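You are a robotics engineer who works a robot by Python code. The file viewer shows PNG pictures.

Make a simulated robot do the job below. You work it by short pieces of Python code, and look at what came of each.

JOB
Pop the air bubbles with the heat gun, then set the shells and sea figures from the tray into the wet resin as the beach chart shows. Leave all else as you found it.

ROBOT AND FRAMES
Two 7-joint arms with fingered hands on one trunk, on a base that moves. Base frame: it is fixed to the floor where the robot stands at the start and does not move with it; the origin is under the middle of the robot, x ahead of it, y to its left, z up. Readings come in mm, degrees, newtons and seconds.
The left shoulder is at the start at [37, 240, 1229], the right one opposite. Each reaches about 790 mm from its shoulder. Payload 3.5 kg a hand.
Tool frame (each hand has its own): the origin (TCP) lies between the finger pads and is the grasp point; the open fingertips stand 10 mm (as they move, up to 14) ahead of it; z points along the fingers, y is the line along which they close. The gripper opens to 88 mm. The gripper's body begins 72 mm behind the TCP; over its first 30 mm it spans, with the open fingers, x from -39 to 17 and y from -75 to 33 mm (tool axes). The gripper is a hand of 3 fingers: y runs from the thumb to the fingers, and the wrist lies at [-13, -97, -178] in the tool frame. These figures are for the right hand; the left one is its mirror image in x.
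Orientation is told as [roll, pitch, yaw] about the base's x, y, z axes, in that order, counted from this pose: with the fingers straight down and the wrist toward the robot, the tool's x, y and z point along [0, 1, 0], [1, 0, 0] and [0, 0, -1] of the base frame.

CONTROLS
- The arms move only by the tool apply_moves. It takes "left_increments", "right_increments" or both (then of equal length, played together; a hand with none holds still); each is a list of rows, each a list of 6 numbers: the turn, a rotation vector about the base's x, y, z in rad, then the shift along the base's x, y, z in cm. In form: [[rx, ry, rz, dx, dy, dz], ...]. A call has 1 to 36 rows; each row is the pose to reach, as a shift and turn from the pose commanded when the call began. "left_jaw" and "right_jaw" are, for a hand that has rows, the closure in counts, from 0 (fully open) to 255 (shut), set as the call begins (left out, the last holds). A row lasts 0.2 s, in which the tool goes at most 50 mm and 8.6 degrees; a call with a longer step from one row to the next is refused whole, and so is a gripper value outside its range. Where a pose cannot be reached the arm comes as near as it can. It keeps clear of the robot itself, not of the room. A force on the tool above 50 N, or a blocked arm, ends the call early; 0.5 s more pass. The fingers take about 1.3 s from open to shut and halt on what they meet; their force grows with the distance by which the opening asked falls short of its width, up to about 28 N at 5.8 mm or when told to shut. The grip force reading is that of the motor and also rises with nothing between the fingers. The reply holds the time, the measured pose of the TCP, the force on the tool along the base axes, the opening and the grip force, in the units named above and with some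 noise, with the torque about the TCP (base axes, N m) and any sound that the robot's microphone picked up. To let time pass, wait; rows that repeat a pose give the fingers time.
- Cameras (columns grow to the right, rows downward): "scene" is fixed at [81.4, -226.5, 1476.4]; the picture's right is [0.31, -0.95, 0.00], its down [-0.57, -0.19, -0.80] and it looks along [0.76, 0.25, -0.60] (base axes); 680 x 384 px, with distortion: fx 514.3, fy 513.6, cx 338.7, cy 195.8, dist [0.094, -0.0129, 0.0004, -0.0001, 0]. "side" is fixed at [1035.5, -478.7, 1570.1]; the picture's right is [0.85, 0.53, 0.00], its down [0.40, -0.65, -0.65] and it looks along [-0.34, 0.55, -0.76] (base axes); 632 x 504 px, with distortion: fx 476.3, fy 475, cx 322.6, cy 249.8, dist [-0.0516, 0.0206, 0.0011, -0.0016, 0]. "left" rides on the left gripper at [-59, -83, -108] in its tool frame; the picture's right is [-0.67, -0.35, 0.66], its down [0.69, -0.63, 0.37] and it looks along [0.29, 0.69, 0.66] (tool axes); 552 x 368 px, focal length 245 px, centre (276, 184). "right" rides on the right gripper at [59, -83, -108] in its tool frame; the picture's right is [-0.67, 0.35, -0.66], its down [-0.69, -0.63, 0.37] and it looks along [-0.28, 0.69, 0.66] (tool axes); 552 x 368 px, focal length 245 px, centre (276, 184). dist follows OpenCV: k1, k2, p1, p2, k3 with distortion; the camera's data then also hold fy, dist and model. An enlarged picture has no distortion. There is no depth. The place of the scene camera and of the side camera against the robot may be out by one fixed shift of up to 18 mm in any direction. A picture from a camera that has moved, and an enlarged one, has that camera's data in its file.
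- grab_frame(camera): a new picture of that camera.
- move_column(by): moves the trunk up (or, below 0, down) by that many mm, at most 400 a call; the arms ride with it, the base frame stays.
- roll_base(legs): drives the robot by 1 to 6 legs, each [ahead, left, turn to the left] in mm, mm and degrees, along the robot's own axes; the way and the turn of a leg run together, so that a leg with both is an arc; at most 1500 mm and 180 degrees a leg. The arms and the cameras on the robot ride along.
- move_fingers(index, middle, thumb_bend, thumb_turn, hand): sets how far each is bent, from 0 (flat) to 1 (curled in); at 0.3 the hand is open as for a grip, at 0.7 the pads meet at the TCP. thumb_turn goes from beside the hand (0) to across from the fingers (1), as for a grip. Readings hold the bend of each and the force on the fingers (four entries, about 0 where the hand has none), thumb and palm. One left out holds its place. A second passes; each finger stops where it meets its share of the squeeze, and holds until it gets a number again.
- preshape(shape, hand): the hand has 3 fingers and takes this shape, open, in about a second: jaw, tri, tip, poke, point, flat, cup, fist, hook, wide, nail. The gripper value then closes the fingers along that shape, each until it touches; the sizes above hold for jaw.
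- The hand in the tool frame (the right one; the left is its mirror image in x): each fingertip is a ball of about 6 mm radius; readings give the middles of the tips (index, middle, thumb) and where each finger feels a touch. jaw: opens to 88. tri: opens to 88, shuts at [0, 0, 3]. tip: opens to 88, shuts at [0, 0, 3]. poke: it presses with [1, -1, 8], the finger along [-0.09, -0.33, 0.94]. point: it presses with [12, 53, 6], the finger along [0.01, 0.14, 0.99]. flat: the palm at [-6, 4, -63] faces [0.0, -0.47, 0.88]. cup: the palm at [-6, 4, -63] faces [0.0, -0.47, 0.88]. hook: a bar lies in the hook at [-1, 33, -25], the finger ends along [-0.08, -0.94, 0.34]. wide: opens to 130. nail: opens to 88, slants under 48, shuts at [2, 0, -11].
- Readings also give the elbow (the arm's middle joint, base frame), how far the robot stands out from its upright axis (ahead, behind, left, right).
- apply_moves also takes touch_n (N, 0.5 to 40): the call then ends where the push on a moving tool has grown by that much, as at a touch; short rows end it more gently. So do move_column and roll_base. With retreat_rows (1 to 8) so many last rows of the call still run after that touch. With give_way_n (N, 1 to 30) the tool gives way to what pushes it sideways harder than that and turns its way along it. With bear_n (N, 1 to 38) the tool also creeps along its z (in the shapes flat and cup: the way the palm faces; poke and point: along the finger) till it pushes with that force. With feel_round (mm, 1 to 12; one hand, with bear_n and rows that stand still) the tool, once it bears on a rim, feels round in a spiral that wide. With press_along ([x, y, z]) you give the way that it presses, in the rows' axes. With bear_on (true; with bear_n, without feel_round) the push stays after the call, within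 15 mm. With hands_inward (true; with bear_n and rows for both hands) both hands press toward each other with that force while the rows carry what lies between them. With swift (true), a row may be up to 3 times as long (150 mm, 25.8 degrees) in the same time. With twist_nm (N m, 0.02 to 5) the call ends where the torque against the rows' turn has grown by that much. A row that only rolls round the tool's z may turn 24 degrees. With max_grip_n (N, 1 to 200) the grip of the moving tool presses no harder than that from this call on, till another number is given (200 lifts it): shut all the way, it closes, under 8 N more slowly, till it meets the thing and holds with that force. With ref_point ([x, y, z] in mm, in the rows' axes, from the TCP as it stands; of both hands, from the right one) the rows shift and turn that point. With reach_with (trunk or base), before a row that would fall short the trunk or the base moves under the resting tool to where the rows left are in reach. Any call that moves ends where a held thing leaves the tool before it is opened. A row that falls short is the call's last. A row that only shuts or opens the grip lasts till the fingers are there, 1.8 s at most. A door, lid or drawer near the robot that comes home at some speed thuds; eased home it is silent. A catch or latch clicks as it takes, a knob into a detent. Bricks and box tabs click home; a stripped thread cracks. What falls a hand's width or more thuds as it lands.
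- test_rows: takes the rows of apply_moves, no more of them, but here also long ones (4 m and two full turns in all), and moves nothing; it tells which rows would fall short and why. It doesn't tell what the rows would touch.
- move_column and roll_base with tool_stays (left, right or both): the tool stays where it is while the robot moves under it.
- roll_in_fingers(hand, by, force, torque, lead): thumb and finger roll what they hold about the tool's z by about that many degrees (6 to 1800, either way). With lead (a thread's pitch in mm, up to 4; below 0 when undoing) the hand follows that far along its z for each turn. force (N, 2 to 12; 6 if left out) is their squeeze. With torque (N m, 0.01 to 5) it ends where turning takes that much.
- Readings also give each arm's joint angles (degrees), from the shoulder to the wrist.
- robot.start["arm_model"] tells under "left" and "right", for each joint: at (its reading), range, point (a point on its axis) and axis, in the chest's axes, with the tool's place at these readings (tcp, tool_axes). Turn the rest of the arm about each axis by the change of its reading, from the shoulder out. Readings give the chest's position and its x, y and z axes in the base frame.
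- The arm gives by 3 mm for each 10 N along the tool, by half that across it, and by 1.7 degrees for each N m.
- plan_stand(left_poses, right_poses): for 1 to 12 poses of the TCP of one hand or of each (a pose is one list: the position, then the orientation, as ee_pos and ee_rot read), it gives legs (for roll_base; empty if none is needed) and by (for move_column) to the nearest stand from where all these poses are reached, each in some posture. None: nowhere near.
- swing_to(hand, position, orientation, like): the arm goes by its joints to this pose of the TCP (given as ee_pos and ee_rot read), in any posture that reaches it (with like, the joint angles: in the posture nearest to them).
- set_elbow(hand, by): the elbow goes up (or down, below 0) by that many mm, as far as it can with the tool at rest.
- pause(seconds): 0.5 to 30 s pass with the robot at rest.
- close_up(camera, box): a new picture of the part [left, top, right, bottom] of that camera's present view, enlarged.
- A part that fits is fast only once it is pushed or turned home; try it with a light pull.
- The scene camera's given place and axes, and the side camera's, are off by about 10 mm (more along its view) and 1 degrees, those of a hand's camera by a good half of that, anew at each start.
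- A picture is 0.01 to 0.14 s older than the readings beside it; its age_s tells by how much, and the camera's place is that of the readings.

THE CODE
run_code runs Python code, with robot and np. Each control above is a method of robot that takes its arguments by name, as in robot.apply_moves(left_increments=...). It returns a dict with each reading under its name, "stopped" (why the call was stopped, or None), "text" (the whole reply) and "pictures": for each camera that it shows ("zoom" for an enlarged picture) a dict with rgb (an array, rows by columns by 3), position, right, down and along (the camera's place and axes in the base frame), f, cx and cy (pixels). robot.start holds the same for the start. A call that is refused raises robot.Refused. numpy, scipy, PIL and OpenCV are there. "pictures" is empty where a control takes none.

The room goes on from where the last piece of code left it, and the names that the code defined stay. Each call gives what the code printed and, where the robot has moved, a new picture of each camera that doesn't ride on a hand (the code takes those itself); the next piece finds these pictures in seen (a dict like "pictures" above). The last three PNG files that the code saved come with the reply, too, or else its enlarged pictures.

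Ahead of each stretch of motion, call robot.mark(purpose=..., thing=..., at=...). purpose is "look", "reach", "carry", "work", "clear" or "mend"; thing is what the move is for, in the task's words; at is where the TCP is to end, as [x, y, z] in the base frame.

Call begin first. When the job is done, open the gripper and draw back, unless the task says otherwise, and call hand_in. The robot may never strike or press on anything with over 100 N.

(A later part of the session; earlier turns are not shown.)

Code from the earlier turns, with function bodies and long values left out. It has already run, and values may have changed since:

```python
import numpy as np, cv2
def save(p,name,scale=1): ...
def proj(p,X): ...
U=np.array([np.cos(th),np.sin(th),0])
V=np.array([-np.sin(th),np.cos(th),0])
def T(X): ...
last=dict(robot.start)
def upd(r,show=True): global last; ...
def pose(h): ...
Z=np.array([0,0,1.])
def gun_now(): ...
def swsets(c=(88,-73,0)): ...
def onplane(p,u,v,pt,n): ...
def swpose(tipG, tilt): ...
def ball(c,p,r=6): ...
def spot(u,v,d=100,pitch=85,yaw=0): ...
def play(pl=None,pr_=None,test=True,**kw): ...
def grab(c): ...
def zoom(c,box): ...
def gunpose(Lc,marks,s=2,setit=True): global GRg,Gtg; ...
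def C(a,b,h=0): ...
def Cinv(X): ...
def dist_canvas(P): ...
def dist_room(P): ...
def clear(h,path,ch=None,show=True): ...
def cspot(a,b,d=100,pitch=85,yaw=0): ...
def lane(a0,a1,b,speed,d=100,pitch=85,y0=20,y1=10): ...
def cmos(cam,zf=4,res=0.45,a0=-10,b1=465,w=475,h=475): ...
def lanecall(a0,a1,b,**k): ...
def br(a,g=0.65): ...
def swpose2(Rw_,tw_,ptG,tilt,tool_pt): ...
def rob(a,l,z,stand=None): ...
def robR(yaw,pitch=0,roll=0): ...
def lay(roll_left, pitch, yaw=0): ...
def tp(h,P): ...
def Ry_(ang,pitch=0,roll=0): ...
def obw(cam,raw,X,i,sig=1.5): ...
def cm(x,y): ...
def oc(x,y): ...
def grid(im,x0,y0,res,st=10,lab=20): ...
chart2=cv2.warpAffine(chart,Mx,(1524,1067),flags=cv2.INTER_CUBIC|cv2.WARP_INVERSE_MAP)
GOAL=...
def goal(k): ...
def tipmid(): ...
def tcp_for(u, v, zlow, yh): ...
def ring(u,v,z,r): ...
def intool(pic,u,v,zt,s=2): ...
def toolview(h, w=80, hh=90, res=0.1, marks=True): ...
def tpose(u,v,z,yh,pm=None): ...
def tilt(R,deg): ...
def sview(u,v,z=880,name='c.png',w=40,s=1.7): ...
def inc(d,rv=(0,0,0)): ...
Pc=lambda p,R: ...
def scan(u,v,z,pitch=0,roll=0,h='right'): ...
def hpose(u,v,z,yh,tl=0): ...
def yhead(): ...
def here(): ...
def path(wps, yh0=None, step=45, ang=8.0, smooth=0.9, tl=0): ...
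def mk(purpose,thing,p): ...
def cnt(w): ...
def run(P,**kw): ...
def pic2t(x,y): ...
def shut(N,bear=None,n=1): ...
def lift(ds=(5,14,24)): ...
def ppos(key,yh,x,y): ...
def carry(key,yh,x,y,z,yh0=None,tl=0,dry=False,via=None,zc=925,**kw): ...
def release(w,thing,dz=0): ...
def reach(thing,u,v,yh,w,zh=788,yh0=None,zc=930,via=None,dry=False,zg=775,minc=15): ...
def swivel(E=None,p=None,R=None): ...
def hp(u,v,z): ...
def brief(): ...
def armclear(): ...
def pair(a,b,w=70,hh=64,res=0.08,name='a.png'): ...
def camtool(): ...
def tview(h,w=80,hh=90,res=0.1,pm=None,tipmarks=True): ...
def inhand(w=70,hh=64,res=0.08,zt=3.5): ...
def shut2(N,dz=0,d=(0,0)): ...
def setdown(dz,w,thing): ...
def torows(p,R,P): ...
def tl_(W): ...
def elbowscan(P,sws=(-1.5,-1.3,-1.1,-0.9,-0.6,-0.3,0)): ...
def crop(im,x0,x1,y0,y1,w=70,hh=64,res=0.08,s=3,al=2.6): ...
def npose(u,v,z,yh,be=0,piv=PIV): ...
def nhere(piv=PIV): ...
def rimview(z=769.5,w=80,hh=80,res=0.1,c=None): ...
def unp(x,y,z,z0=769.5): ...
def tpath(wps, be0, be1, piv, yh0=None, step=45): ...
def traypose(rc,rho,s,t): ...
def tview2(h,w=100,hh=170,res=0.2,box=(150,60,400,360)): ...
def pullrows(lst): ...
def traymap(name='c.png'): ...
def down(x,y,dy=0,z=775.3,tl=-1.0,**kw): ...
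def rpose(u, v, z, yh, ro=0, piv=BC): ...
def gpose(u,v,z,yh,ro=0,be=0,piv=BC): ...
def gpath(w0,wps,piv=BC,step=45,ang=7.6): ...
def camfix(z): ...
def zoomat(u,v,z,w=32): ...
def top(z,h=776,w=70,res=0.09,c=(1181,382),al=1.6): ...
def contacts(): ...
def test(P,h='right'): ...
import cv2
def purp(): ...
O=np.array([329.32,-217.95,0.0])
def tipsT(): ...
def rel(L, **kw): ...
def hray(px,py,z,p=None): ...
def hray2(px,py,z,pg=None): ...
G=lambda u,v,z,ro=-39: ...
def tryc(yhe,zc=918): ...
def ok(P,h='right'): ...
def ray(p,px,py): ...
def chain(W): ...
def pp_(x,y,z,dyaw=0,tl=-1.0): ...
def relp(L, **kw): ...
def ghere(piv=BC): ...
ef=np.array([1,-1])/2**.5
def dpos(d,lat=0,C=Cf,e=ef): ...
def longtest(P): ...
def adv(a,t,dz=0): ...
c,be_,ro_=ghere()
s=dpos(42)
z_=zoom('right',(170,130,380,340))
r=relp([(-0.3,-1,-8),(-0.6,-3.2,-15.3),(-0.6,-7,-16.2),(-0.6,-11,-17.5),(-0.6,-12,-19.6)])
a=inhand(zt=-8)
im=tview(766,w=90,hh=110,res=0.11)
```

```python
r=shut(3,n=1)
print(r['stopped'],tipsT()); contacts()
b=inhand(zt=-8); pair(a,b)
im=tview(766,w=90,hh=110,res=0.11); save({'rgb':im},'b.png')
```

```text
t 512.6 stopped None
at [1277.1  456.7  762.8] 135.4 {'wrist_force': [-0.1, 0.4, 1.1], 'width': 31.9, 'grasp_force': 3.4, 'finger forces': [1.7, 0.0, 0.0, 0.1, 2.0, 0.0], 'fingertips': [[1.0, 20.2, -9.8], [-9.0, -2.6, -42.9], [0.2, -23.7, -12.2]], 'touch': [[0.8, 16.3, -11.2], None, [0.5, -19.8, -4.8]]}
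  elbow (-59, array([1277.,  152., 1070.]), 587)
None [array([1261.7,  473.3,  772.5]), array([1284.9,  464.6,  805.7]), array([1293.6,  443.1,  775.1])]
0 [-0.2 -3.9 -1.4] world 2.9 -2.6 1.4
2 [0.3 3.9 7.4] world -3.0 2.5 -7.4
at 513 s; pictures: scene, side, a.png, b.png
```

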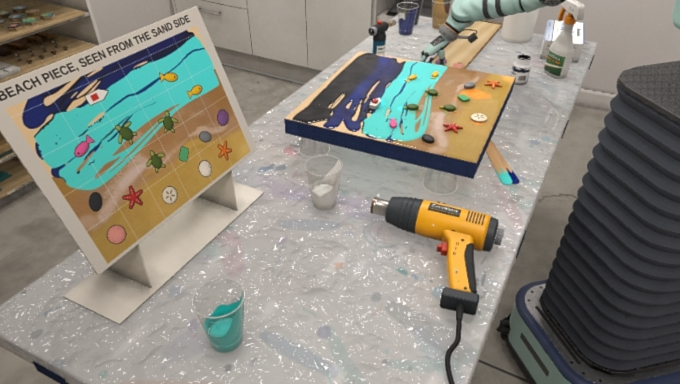

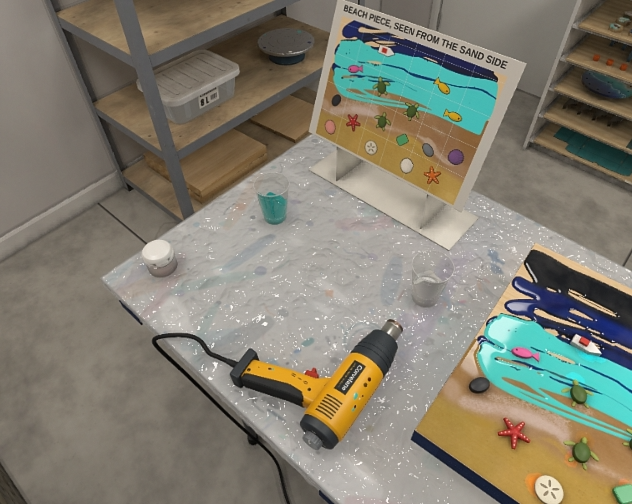

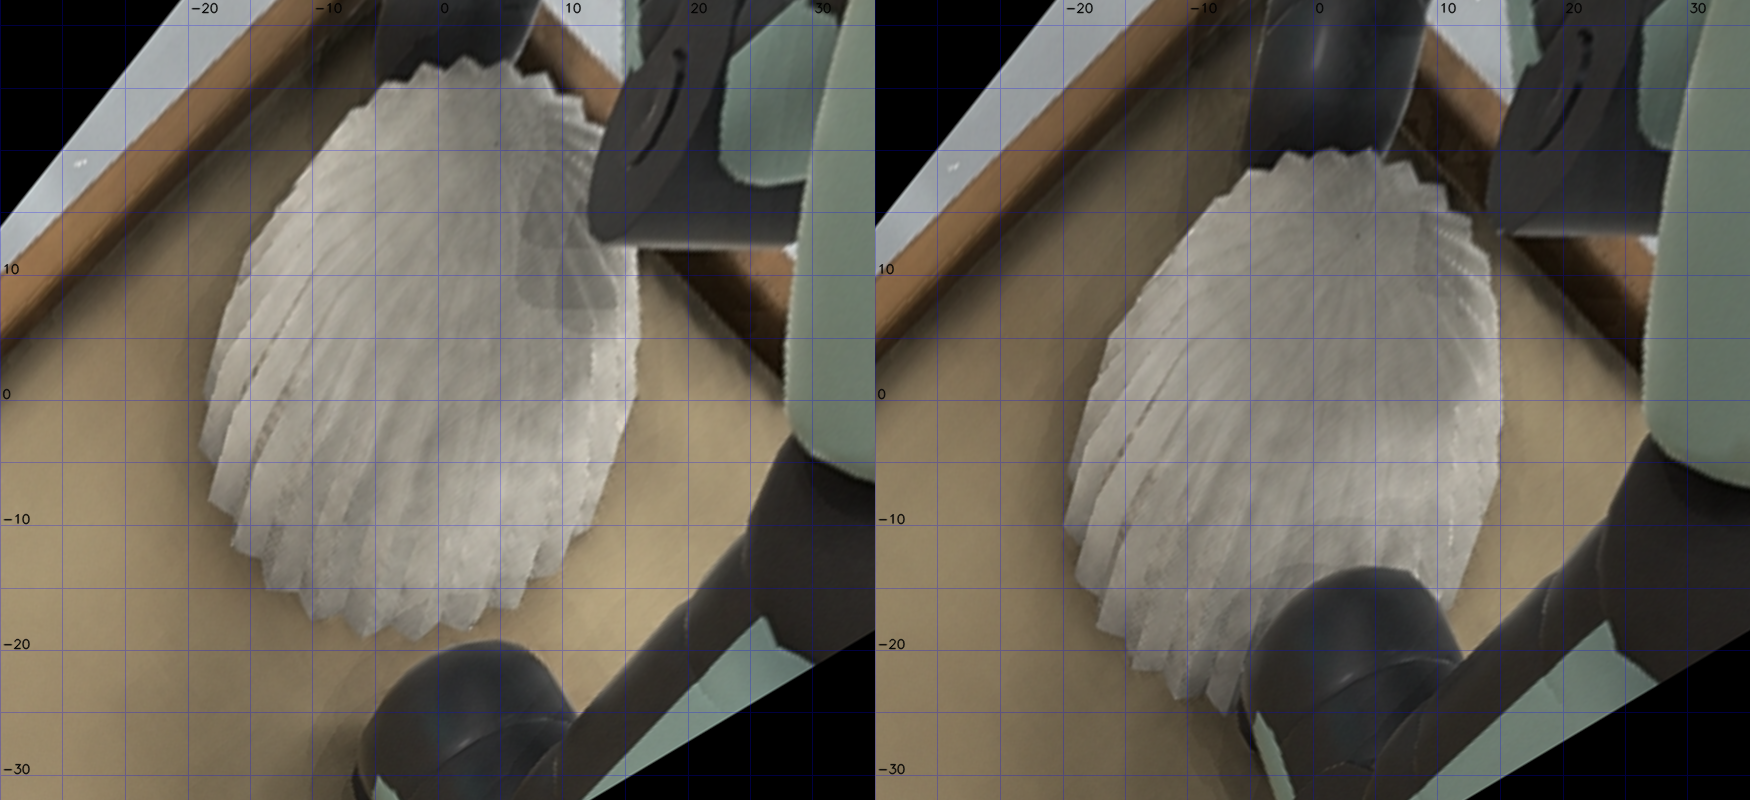

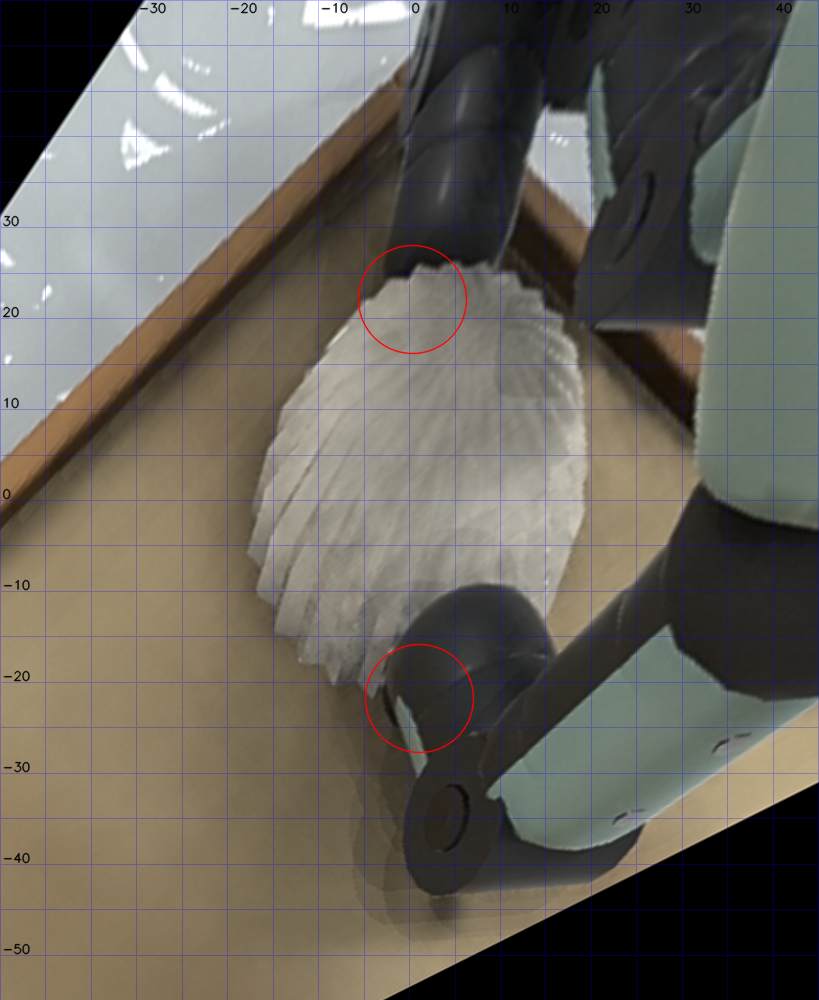

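```python
TN=np.array([0.5,-22.5,-3.3])
c,be_,ro_=ghere(TN); print(c,be_)
y0=yhead(); ee=np.array([np.cos(np.radians(y0)),np.sin(np.radians(y0))])
mk('carry','white shell',tuple(dpos(9))+(772,))
r=run([adv(0,4,-0.2),adv(0,10,-0.4),adv(0,16,-0.5)])
print(r['stopped'],tipsT()); contacts()
c_=inhand(zt=-8); pair(b,c_)
```

```text
[1292.5  443.7  766.2] 0.2
t 513.6 stopped None
at [1277.6  456.2  769.8] 135.0 {'wrist_force': [0.7, -0.6, 3.7], 'width': 30.2, 'grasp_force': 3.2, 'finger forces': [3.3, 0.0, 0.1, 0.0, 4.5, 0.0], 'fingertips': [[2.4, 20.2, -11.1], [-8.1, -3.1, -44.4], [-0.3, -23.6, -11.6]], 'touch': [[1.8, 15.1, -10.6], None, [0.2, -18.8, -5.0]]}
  elbow (-50, array([1289.,  136., 1051.]), 588)
None [array([1264. ,  469.2,  786.5]), array([1293.7,  454.5,  812.3]), array([1295.9,  441.2,  775.2])]
0 [-0.6 -5.1  0.5] world 3.8 -3.0 -1.9
2 [0.5 4.8 6.6] world -4.9 4.1 -5.1
at 514 s; pictures: scene, side, a.png
```

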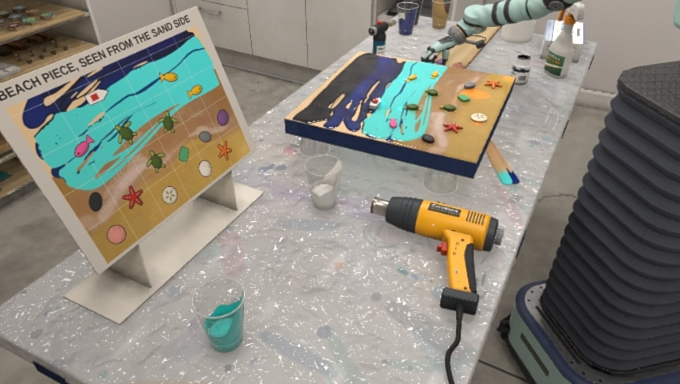

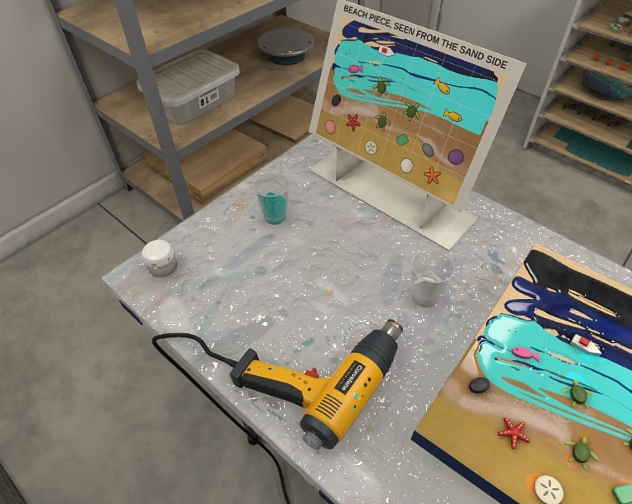

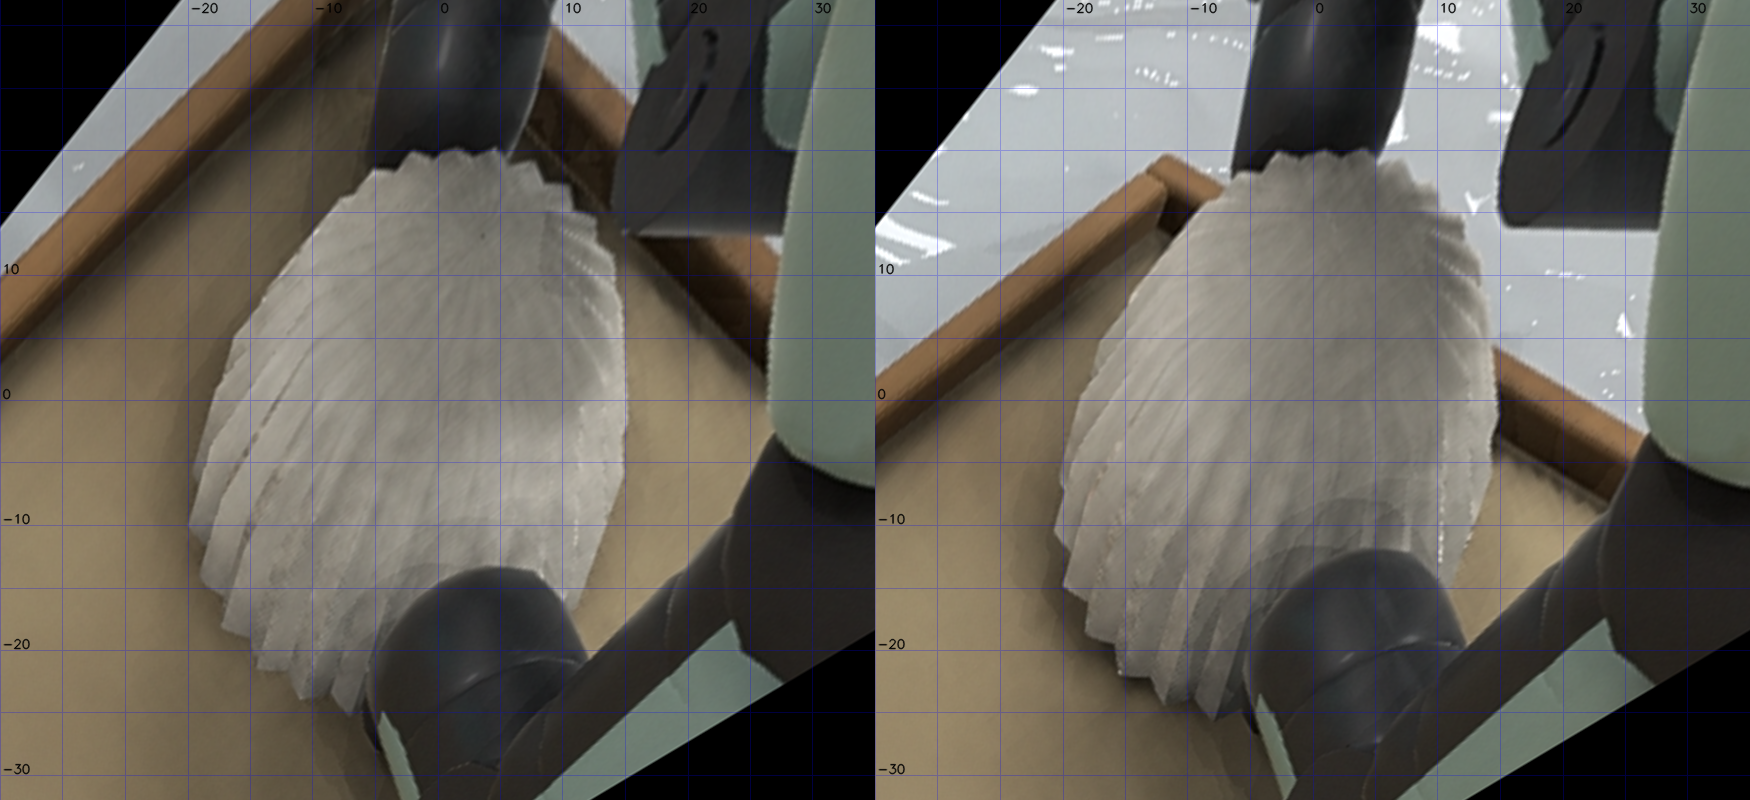

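```python
c2,be2,_=ghere(TN); print(c2,be2)
r=relp([(-0.1,4,0.3),(-0.3,13,0.4),(-0.5,23,0.4),(-0.7,31,0.4),(-0.8,35,0.6)])
print(r['stopped'],tipsT(),ghere(TN)); contacts()
d=inhand(zt=-8); pair(c_,d)
im=rimview(769.5,w=90,hh=90,res=0.1,c=(1252,480)); save({'rgb':im},'b.png')
```

```text
[1293.   443.   767.5] -15.600000000000003
at [1258.7  470.2  771.3] 135.1 {'wrist_force': [2.1, 0.3, 2.9], 'width': 29.3, 'grasp_force': 3.5, 'finger forces': [2.7, 0.1, 0.1, 0.1, 2.6, 0.0], 'fingertips': [[2.0, 17.9, -10.7], [-8.1, -3.1, -44.4], [1.0, -21.9, -12.7]], 'touch': [[1.4, 15.4, -10.5], None, [0.7, -18.0, -4.5]]}
  elbow (142, array([1254.,  178., 1085.]), 590)
None [array([1247. ,  481.9,  787.1]), array([1275. ,  468.4,  813.8]), array([1275.2,  455.2,  778.2])] (array([1274.1,  457. ,  769. ]), np.float64(-15.799999999999994), np.float64(0.1924435697323442))
0 [-0.6 -2.5  0.2] world 2.1 -1.2 -0.9
2 [-0.3  3.9  8.2] world -4.1 4.4 -6.8
at 515 s; pictures: scene, side, a.png, b.png
```

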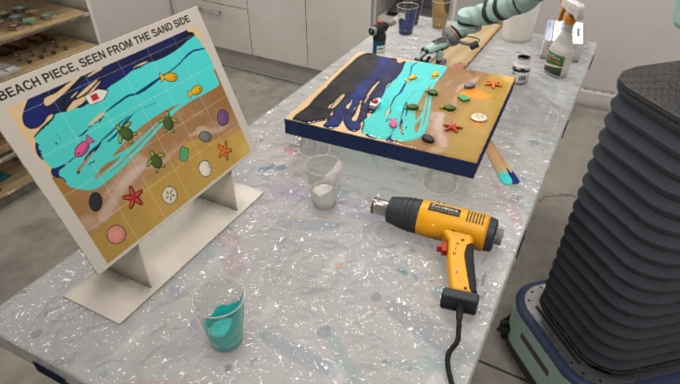

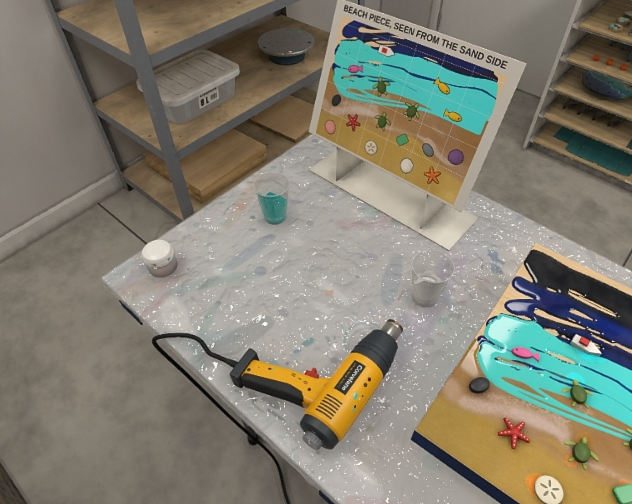

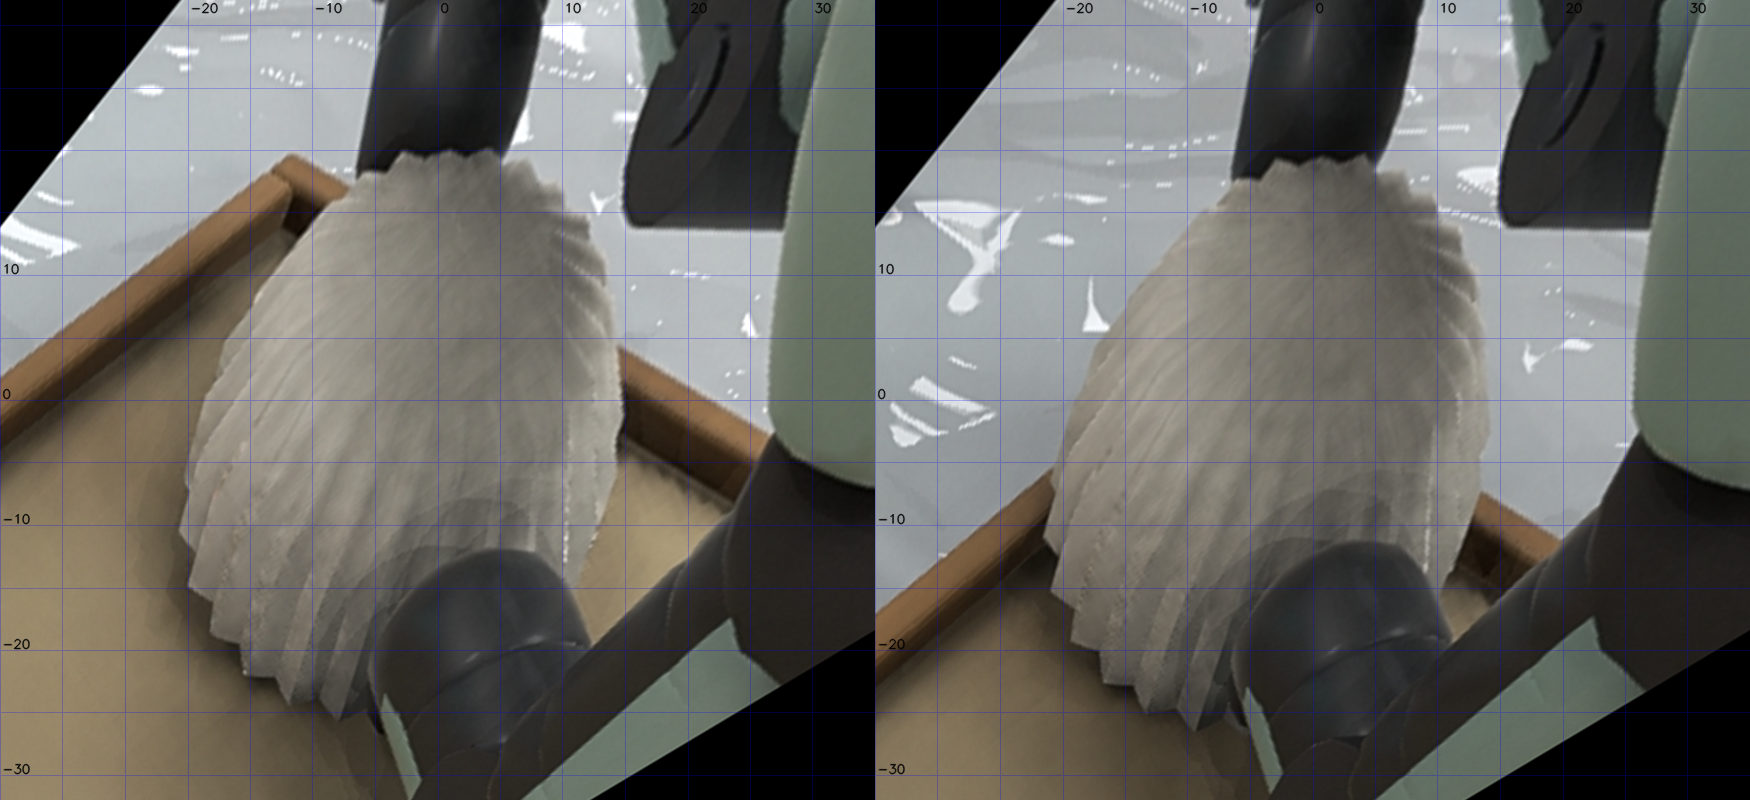

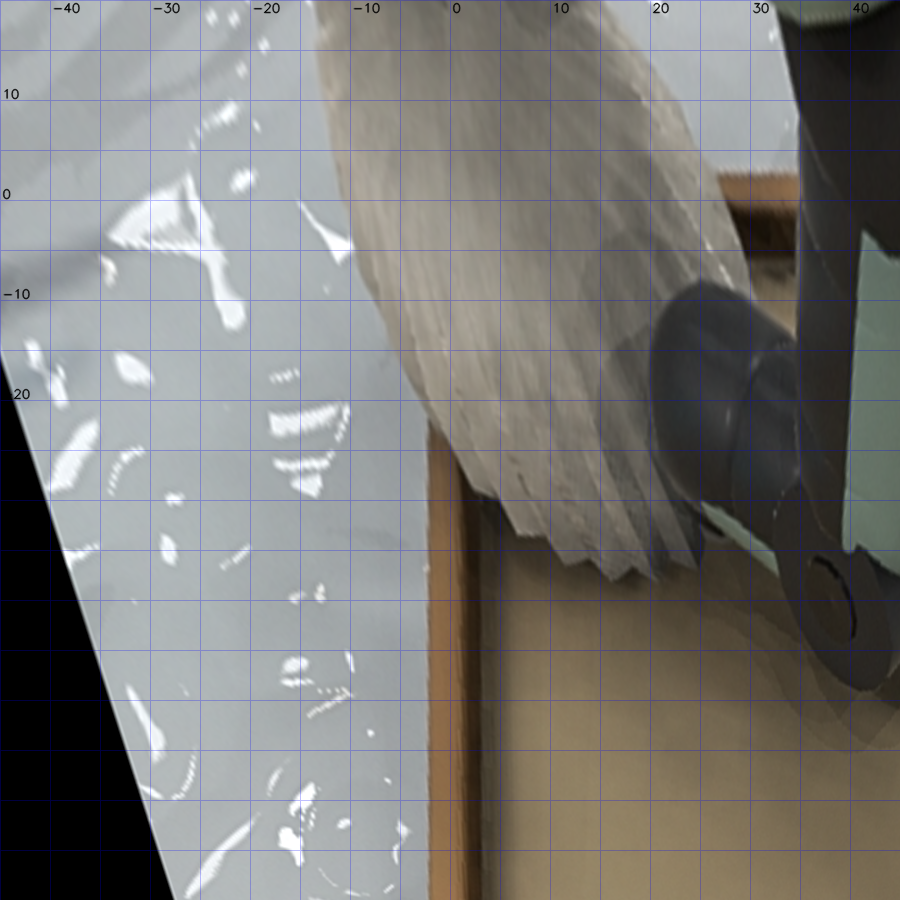

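```python
print('\n'.join(l for l in r['text'].split('\n') if not l.startswith('left')))
t=robot.test_rows(right_increments=[[0,0,0,0,0,0]]); print(t['text'])
```

```text
t: 514.8
right_ee_pos: [1650.2, 33.0, 771.9]
right_ee_rot: [0.2, -15.8, 125.3]
right_wrist_force: [2.1, 0.3, 2.9]
right_torque: [-0.01, -0.02, -0.02]
right_width: 29.3
right_grasp_force: 3.5
right_shape: nail
right_bend: [0.69, 0.96, 0.47, 1.0]
right_finger forces: [2.7, 0.1, 0.1, 0.1, 2.6, 0.0]
right_fingertips: [[2.0, 17.9, -10.7], [-8.1, -3.1, -44.4], [1.0, -21.9, -12.7]]
right_touch: [[1.4, 15.4, -10.5], -, [0.7, -18.0, -4.5]]
right_joint angles: [21.8, 53.3, 32.5, 4.3, 115.8, -67.0, -86.9]
right_elbow: [1595.2, -257.1, 1084.8]
right hand out of reach, approached as far as the arm can: row 4 (row 4: the arm is stretched; short by 8.0 mm and 0.0 degrees)
right joints allow a turn about the tool's z of: [0.0, 0.0]
trunk travel left (down, up): [-308.0, 147.0]
robot x, y, heading: [1268.6, -641.7, 123.7]
stands out: [391.0, 309.0, 547.0, 757.0]
chest position: [1279.1, -649.6, 1232.3]
chest axes: [[-0.5552, 0.8297, -0.0575], [-0.8311, -0.5561, 0.0009], [-0.0313, 0.0483, 0.9983]]
every row is in reach
right fingertips at the last pose, as now bent (base frame): [[1640.0, 45.0, 787.0], [1665.0, 26.0, 812.0], [1663.0, 13.0, 776.0]]
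at 515 s; pictures: scene, side
```

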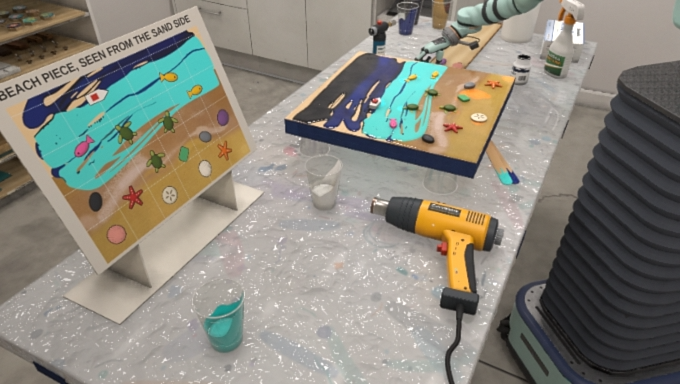

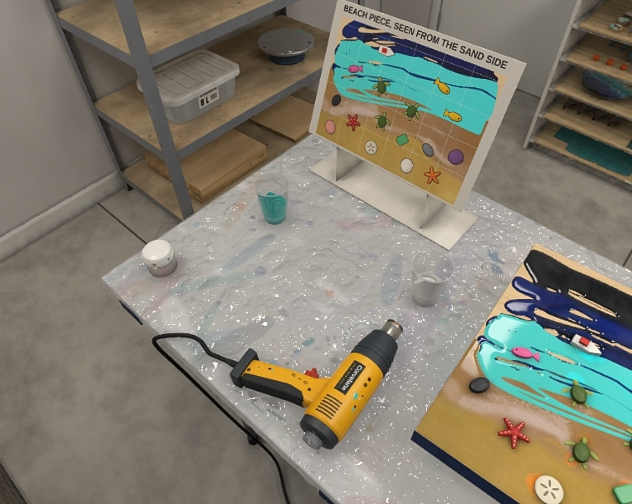

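```python
SCp=np.array([0.5,-6.5,-2.5])
c,be_,ro_=ghere(SCp); print(c,be_)
Cf=np.array([1243.1,489.5])
print('d',(c[:2]-Cf)@ef,'lat',(c[:2]-Cf)@np.array([1,1])/2**.5)
tg=dpos(15.0,0,Cf)
P=[gpose(*(c[:2]+(tg-c[:2])*f),c[2]+dz,135.1-dy,0,be_,SCp) for f,dy,dz in ((0.15,3,0),(0.55,6,0),(0.85,7,0.3),(1,7,0.6))]
if ok(P):
    r=run(P)
    print(r['stopped'],tipsT(),ghere(SCp)); contacts()
    e=inhand(zt=-8); pair(d,e)
else: test(P)
```

```text
[1263.   468.   772.5] -15.799999999999994
d 29.328227785516038 lat -1.1152492618936694
t 516.1 stopped None
at [1250.4  481.4  770.6] 128.4 {'wrist_force': [1.0, 0.0, 3.2], 'width': 23.0, 'grasp_force': 2.4, 'finger forces': [1.9, 0.0, 0.0, 0.0, 2.9, 0.0], 'fingertips': [[2.2, 15.5, -10.5], [-8.1, -3.1, -44.4], [2.0, -19.1, -13.0]], 'touch': [[5.3, 11.8, -4.9], None, [5.2, -14.1, -7.3]]}
  elbow (-54, array([1285.,  133., 1043.]), 583)
None [array([1241.4,  492.5,  785.5]), array([1266.4,  477.7,  813.1]), array([1262.6,  466. ,  778.5])] (array([1254.5,  478.7,  771.8]), np.float64(-15.799999999999997), np.float64(0.1924435697323434))
0 [ 3.1 -3.7  5.6] world -1.2 -3.5 -6.4
2 [3.2 5.  5.7] world -6.5 3.0 -4.1
at 516 s; pictures: scene, side, a.png
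```

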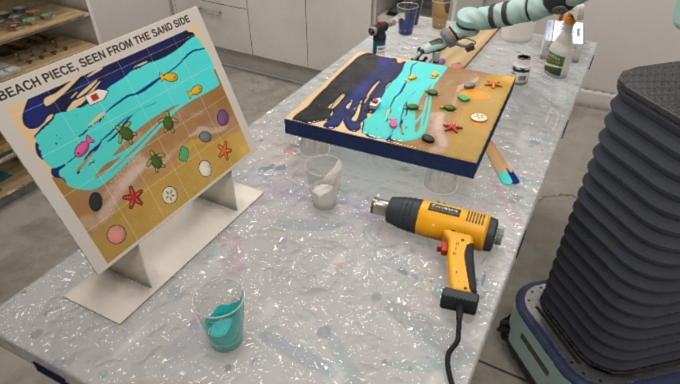

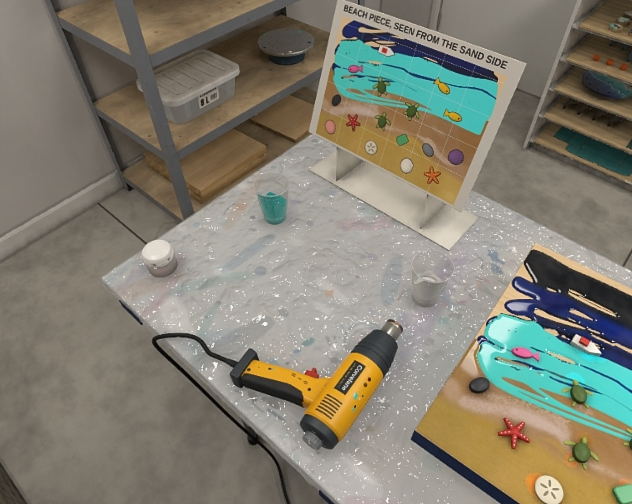

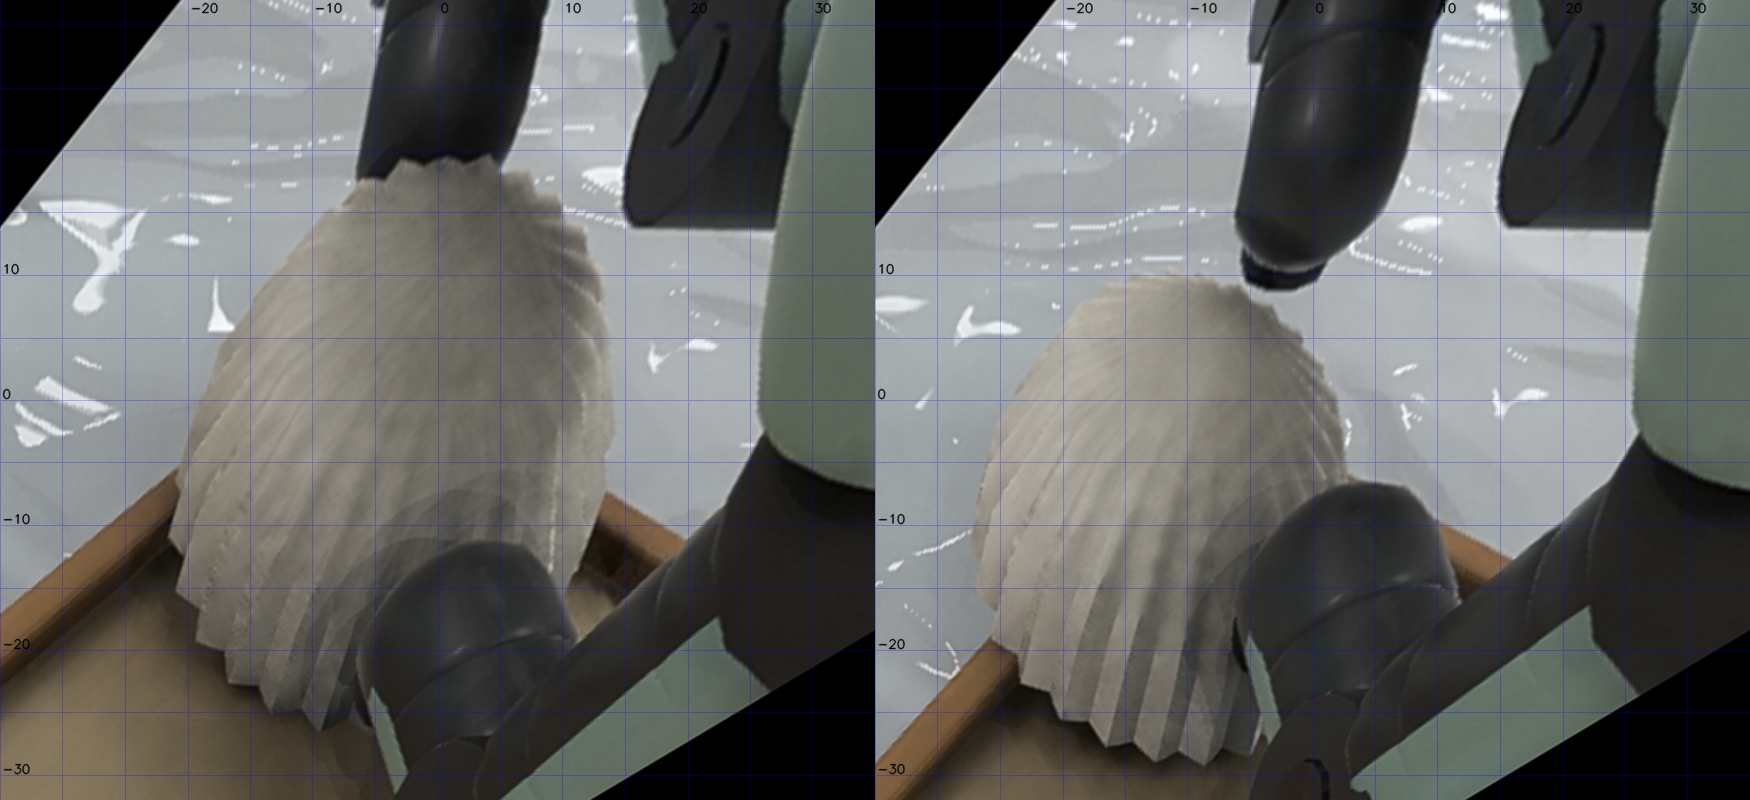

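```python
def wview(z,c,w=90,hh=90,res=0.1,box=(170,130,380,340)):
    zz=zoom('right',box)
    xs=c[0]-w/2+np.arange(int(w/res))*res; ys=c[1]+hh/2-np.arange(int(hh/res))*res
    X,Y=np.meshgrid(xs,ys)
    pts=O+X.reshape(-1,1)*U+Y.reshape(-1,1)*V+z*Z
    uv=proj(zz,pts).reshape(X.shape+(2,)).astype('f4')
    im=cv2.remap(zz['rgb'],uv[...,0],uv[...,1],cv2.INTER_CUBIC)
    ov=im.copy()
    for x in range(int(np.ceil(xs[0]/5)*5),int(xs[-1]),5):
        X_=int((x-xs[0])/res); cv2.line(ov,(X_,0),(X_,ov.shape[0]),(0,0,255),1)
    for y in range(int(np.ceil(ys[-1]/5)*5),int(ys[0]),5):
        Y_=int((ys[0]-y)/res); cv2.line(ov,(0,Y_),(ov.shape[1],Y_),(0,0,255),1)
    im=cv2.addWeighted(im,0.75,ov,0.25,0)
    for x in range(int(np.ceil(xs[0]/10)*10),int(xs[-1]),10): cv2.putText(im,str(x),(int((x-xs[0])/res)+1,12),0,0.42,(0,0,0),1,cv2.LINE_AA)
    for y in range(int(np.ceil(ys[-1]/10)*10),int(ys[0]),10): cv2.putText(im,str(y),(1,int((ys[0]-y)/res)-2),0,0.42,(0,0,0),1,cv2.LINE_AA)
    p,R=pose('right')
    for i in (0,2):
        q=T(p+R@np.array(last['right_fingertips'][i])); cv2.circle(im,(int((q[0]-xs[0])/res),int((ys[0]-q[1])/res)),int(6/res),(255,0,0),1,cv2.LINE_AA)
    print('camera',T(zz['position']))
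    return {'rgb':im}
save(wview(769.5,(1252,478)),'b.png')
z_=zoom('right',(200,180,340,320)); save(z_,'a.png',2)
```

```text
camera [1272.2  363.2  845.8]
at 516 s; pictures: b.png, a.png
```

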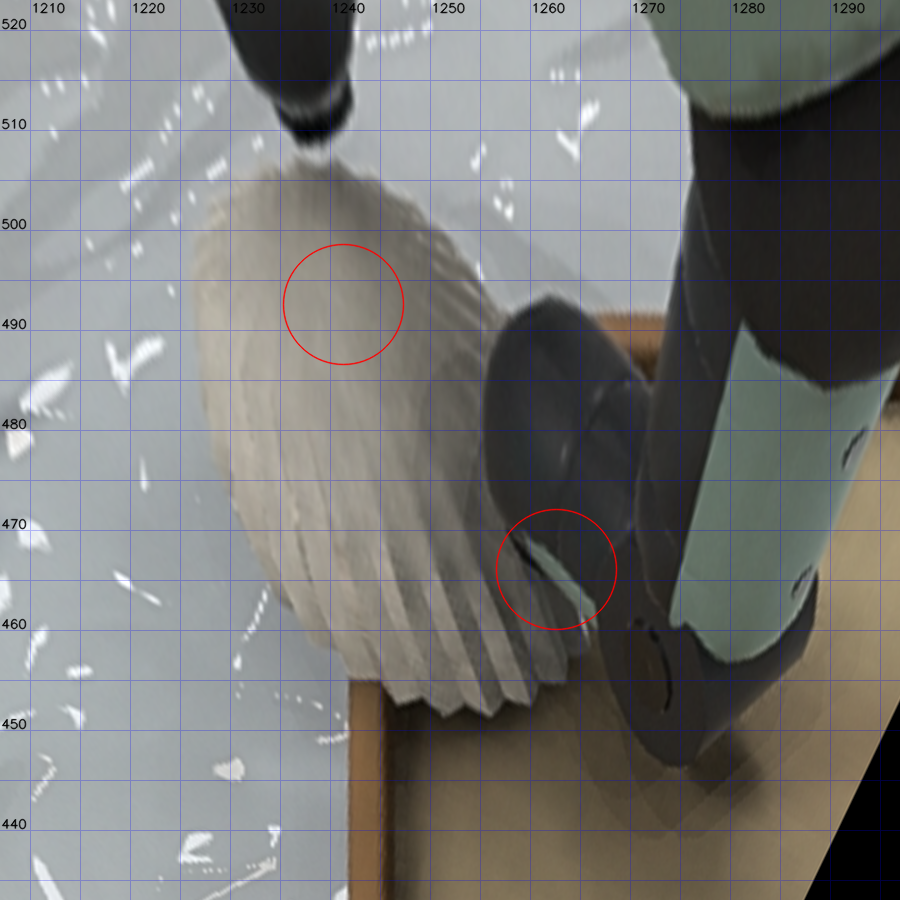

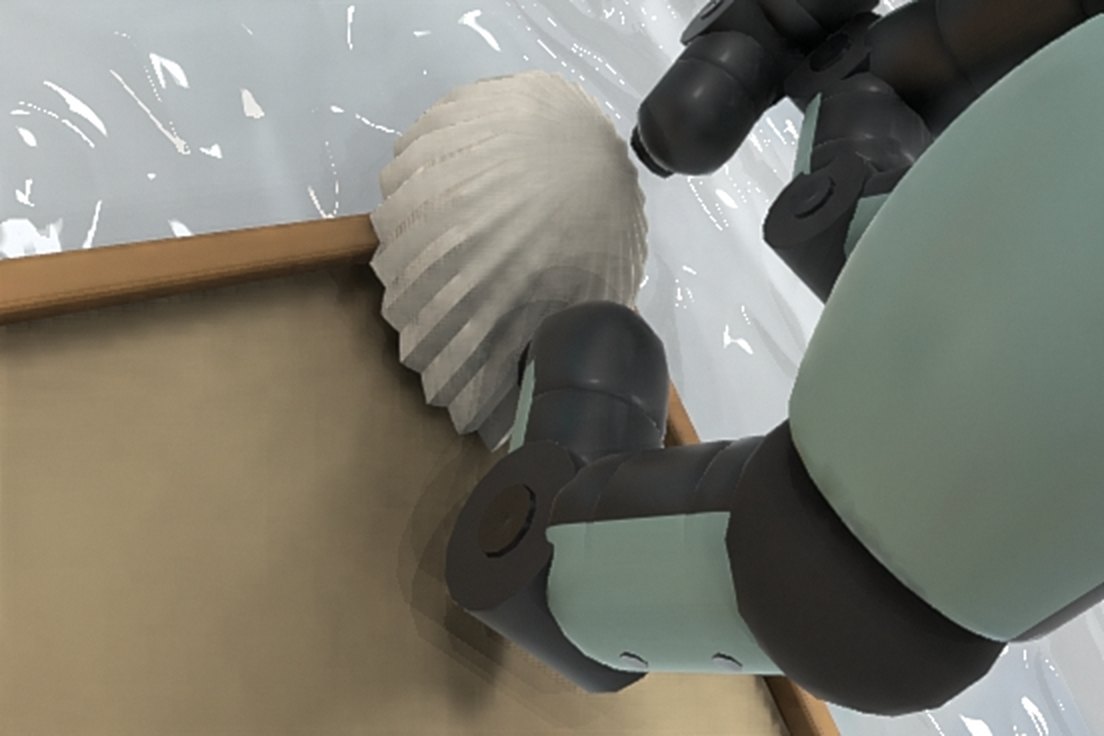

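```python
c,be_,ro_=ghere(SCp)
mk('clear','white shell',(c[0],c[1],c[2]+12))
P=[gpose(c[0],c[1],c[2]+2,128.4,0,be_+1,SCp),gpose(c[0]-1,c[1]-2,c[2]+7,127,0,-9,SCp),gpose(c[0]-2,c[1]-5,c[2]+11,125,0,-3,SCp)]
r=run(P,right_jaw=cnt(47))
print(r['stopped'],tipsT())
save(wview(769.5,(1252,478)),'b.png')
z_=zoom('right',(200,180,340,320)); save(z_,'a.png',2)
```

```text
t 517.2 stopped None
at [1249.2  478.3  780.5] 125.2 {'wrist_force': [-0.4, -0.4, 0.4], 'width': 47.8, 'grasp_force': 0.0, 'finger forces': [0.1, 0.1, 0.0, 0.1, 0.0, 0.1], 'fingertips': [[-0.4, 29.1, -9.4], [-8.3, -2.4, -40.9], [0.3, -30.5, -10.4]], 'touch': [[5.3, 11.8, -4.9], None, [5.2, -14.1, -7.3]]}
  elbow (-72, array([1305.,  138., 1066.]), 571)
None [array([1233.3,  505. ,  791.5]), array([1258.9,  482.5,  821.3]), array([1267.1,  455.9,  789.4])]
camera [1251.5  375.4  875.8]
at 517 s; pictures: scene, side, b.png, a.png
```

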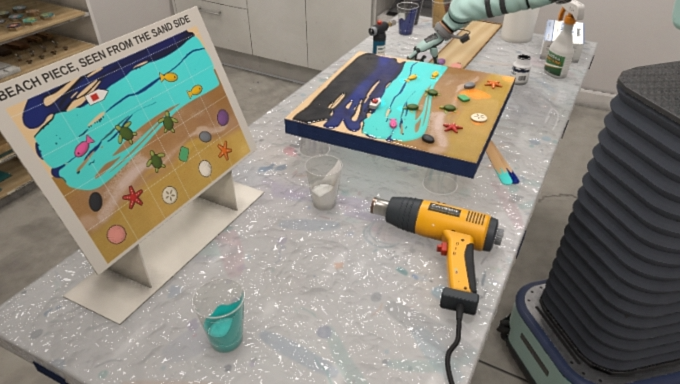

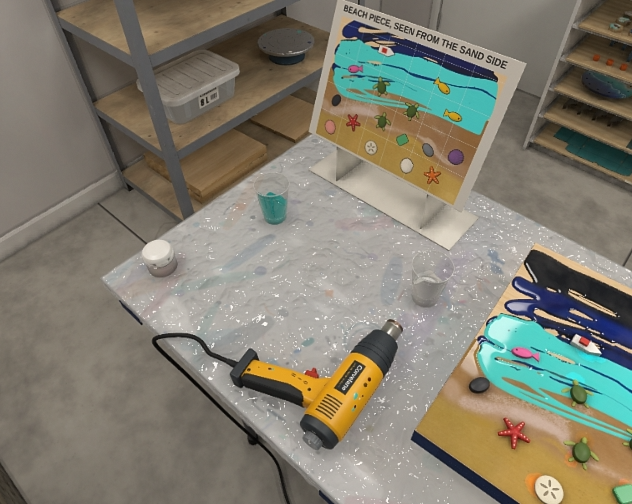

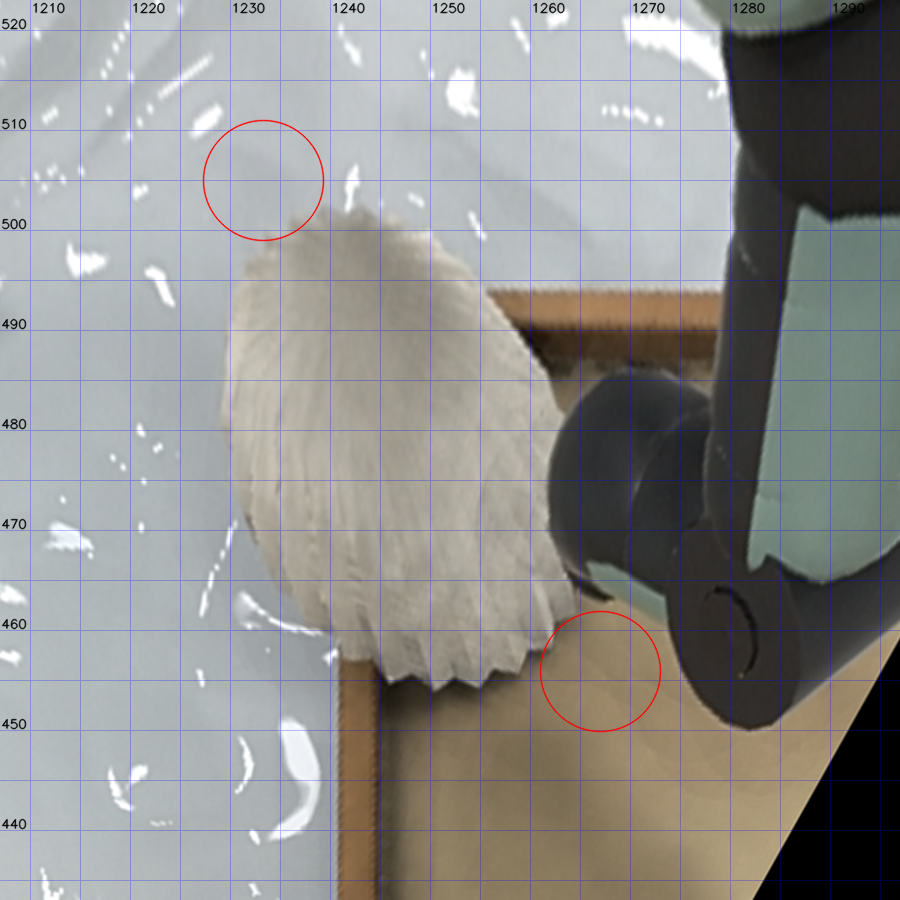

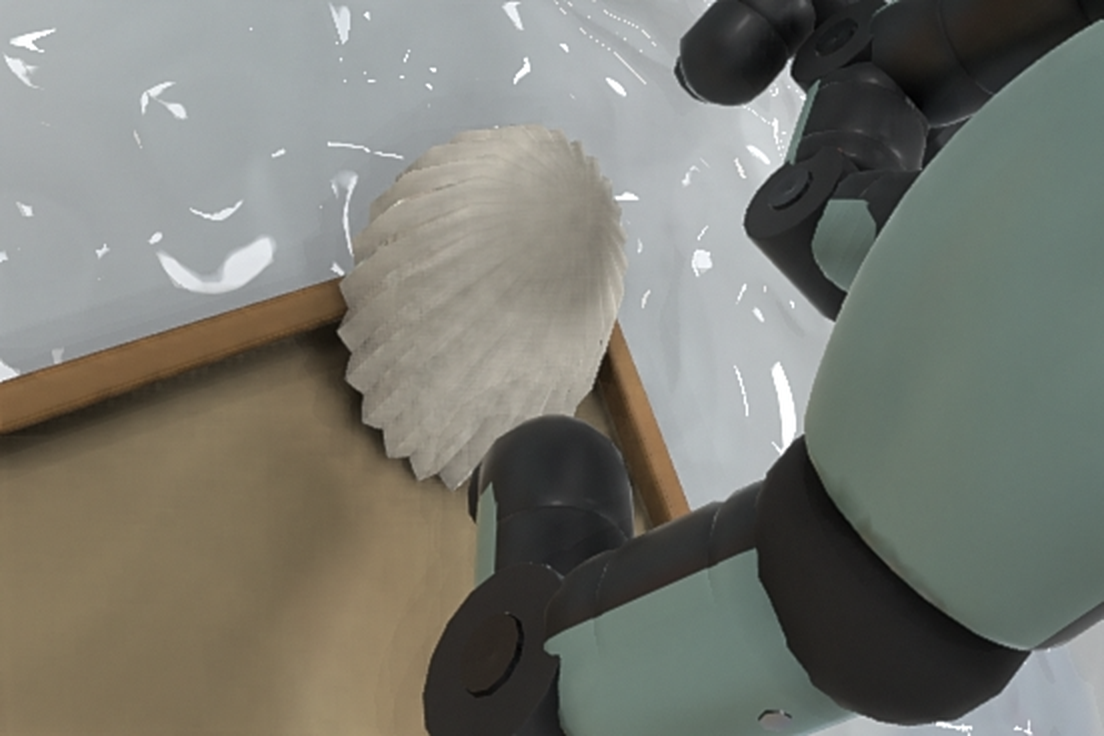

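```python
ims=[]
for (x,y) in ((330,127),(407,165),(456,157)):
    z_=zoom('side',(x-15,y-12,x+15,y+12)); ims.append(cv2.resize(z_['rgb'],(500,400),interpolation=cv2.INTER_CUBIC))
row1=np.hstack(ims); ims=[]
for (x,y) in ((116,234),(205,168),(222,117)):
    z_=zoom('scene',(x-20,y-16,x+20,y+16)); ims.append(cv2.resize(z_['rgb'],(500,400),interpolation=cv2.INTER_CUBIC))
save({'rgb':np.vstack([row1,np.hstack(ims)])},'a.png')
print(type(chart2), getattr(chart2,'shape',None)); print(GOAL)
save({'rgb':chart2},'b.png') if isinstance(chart2,np.ndarray) else None
```

```text
<class 'numpy.ndarray'> (1067, 1524, 3)
{'dollar': (187.8, 36.2, 36), 'rstar': (112.2, 78.8, 4.4), 'ostar': (378, 41.9, -26), 'pink': (43.8, 37.1, 112), 'white': (302.7, 36.2, 90), 'purple': (416.7, 112.4, 40), 'bpeb': (43.2, 113.6, 62), 'gpeb': (342.9, 98.3, -30), 'glass': (268.2, 93.2, 47), 'T3': (198, 113.3, 90), 'T1': (168.6, 193.7, 121), 'T2': (267.9, 168.5, 63), 'Y1': (328.5, 248.6, -21), 'Y2': (378.6, 198.5, 0), 'pfish': (73.5, 208.7, 200), 'boat': (147.6, 278.6, 0)}
at 517 s; pictures: a.png, b.png
```

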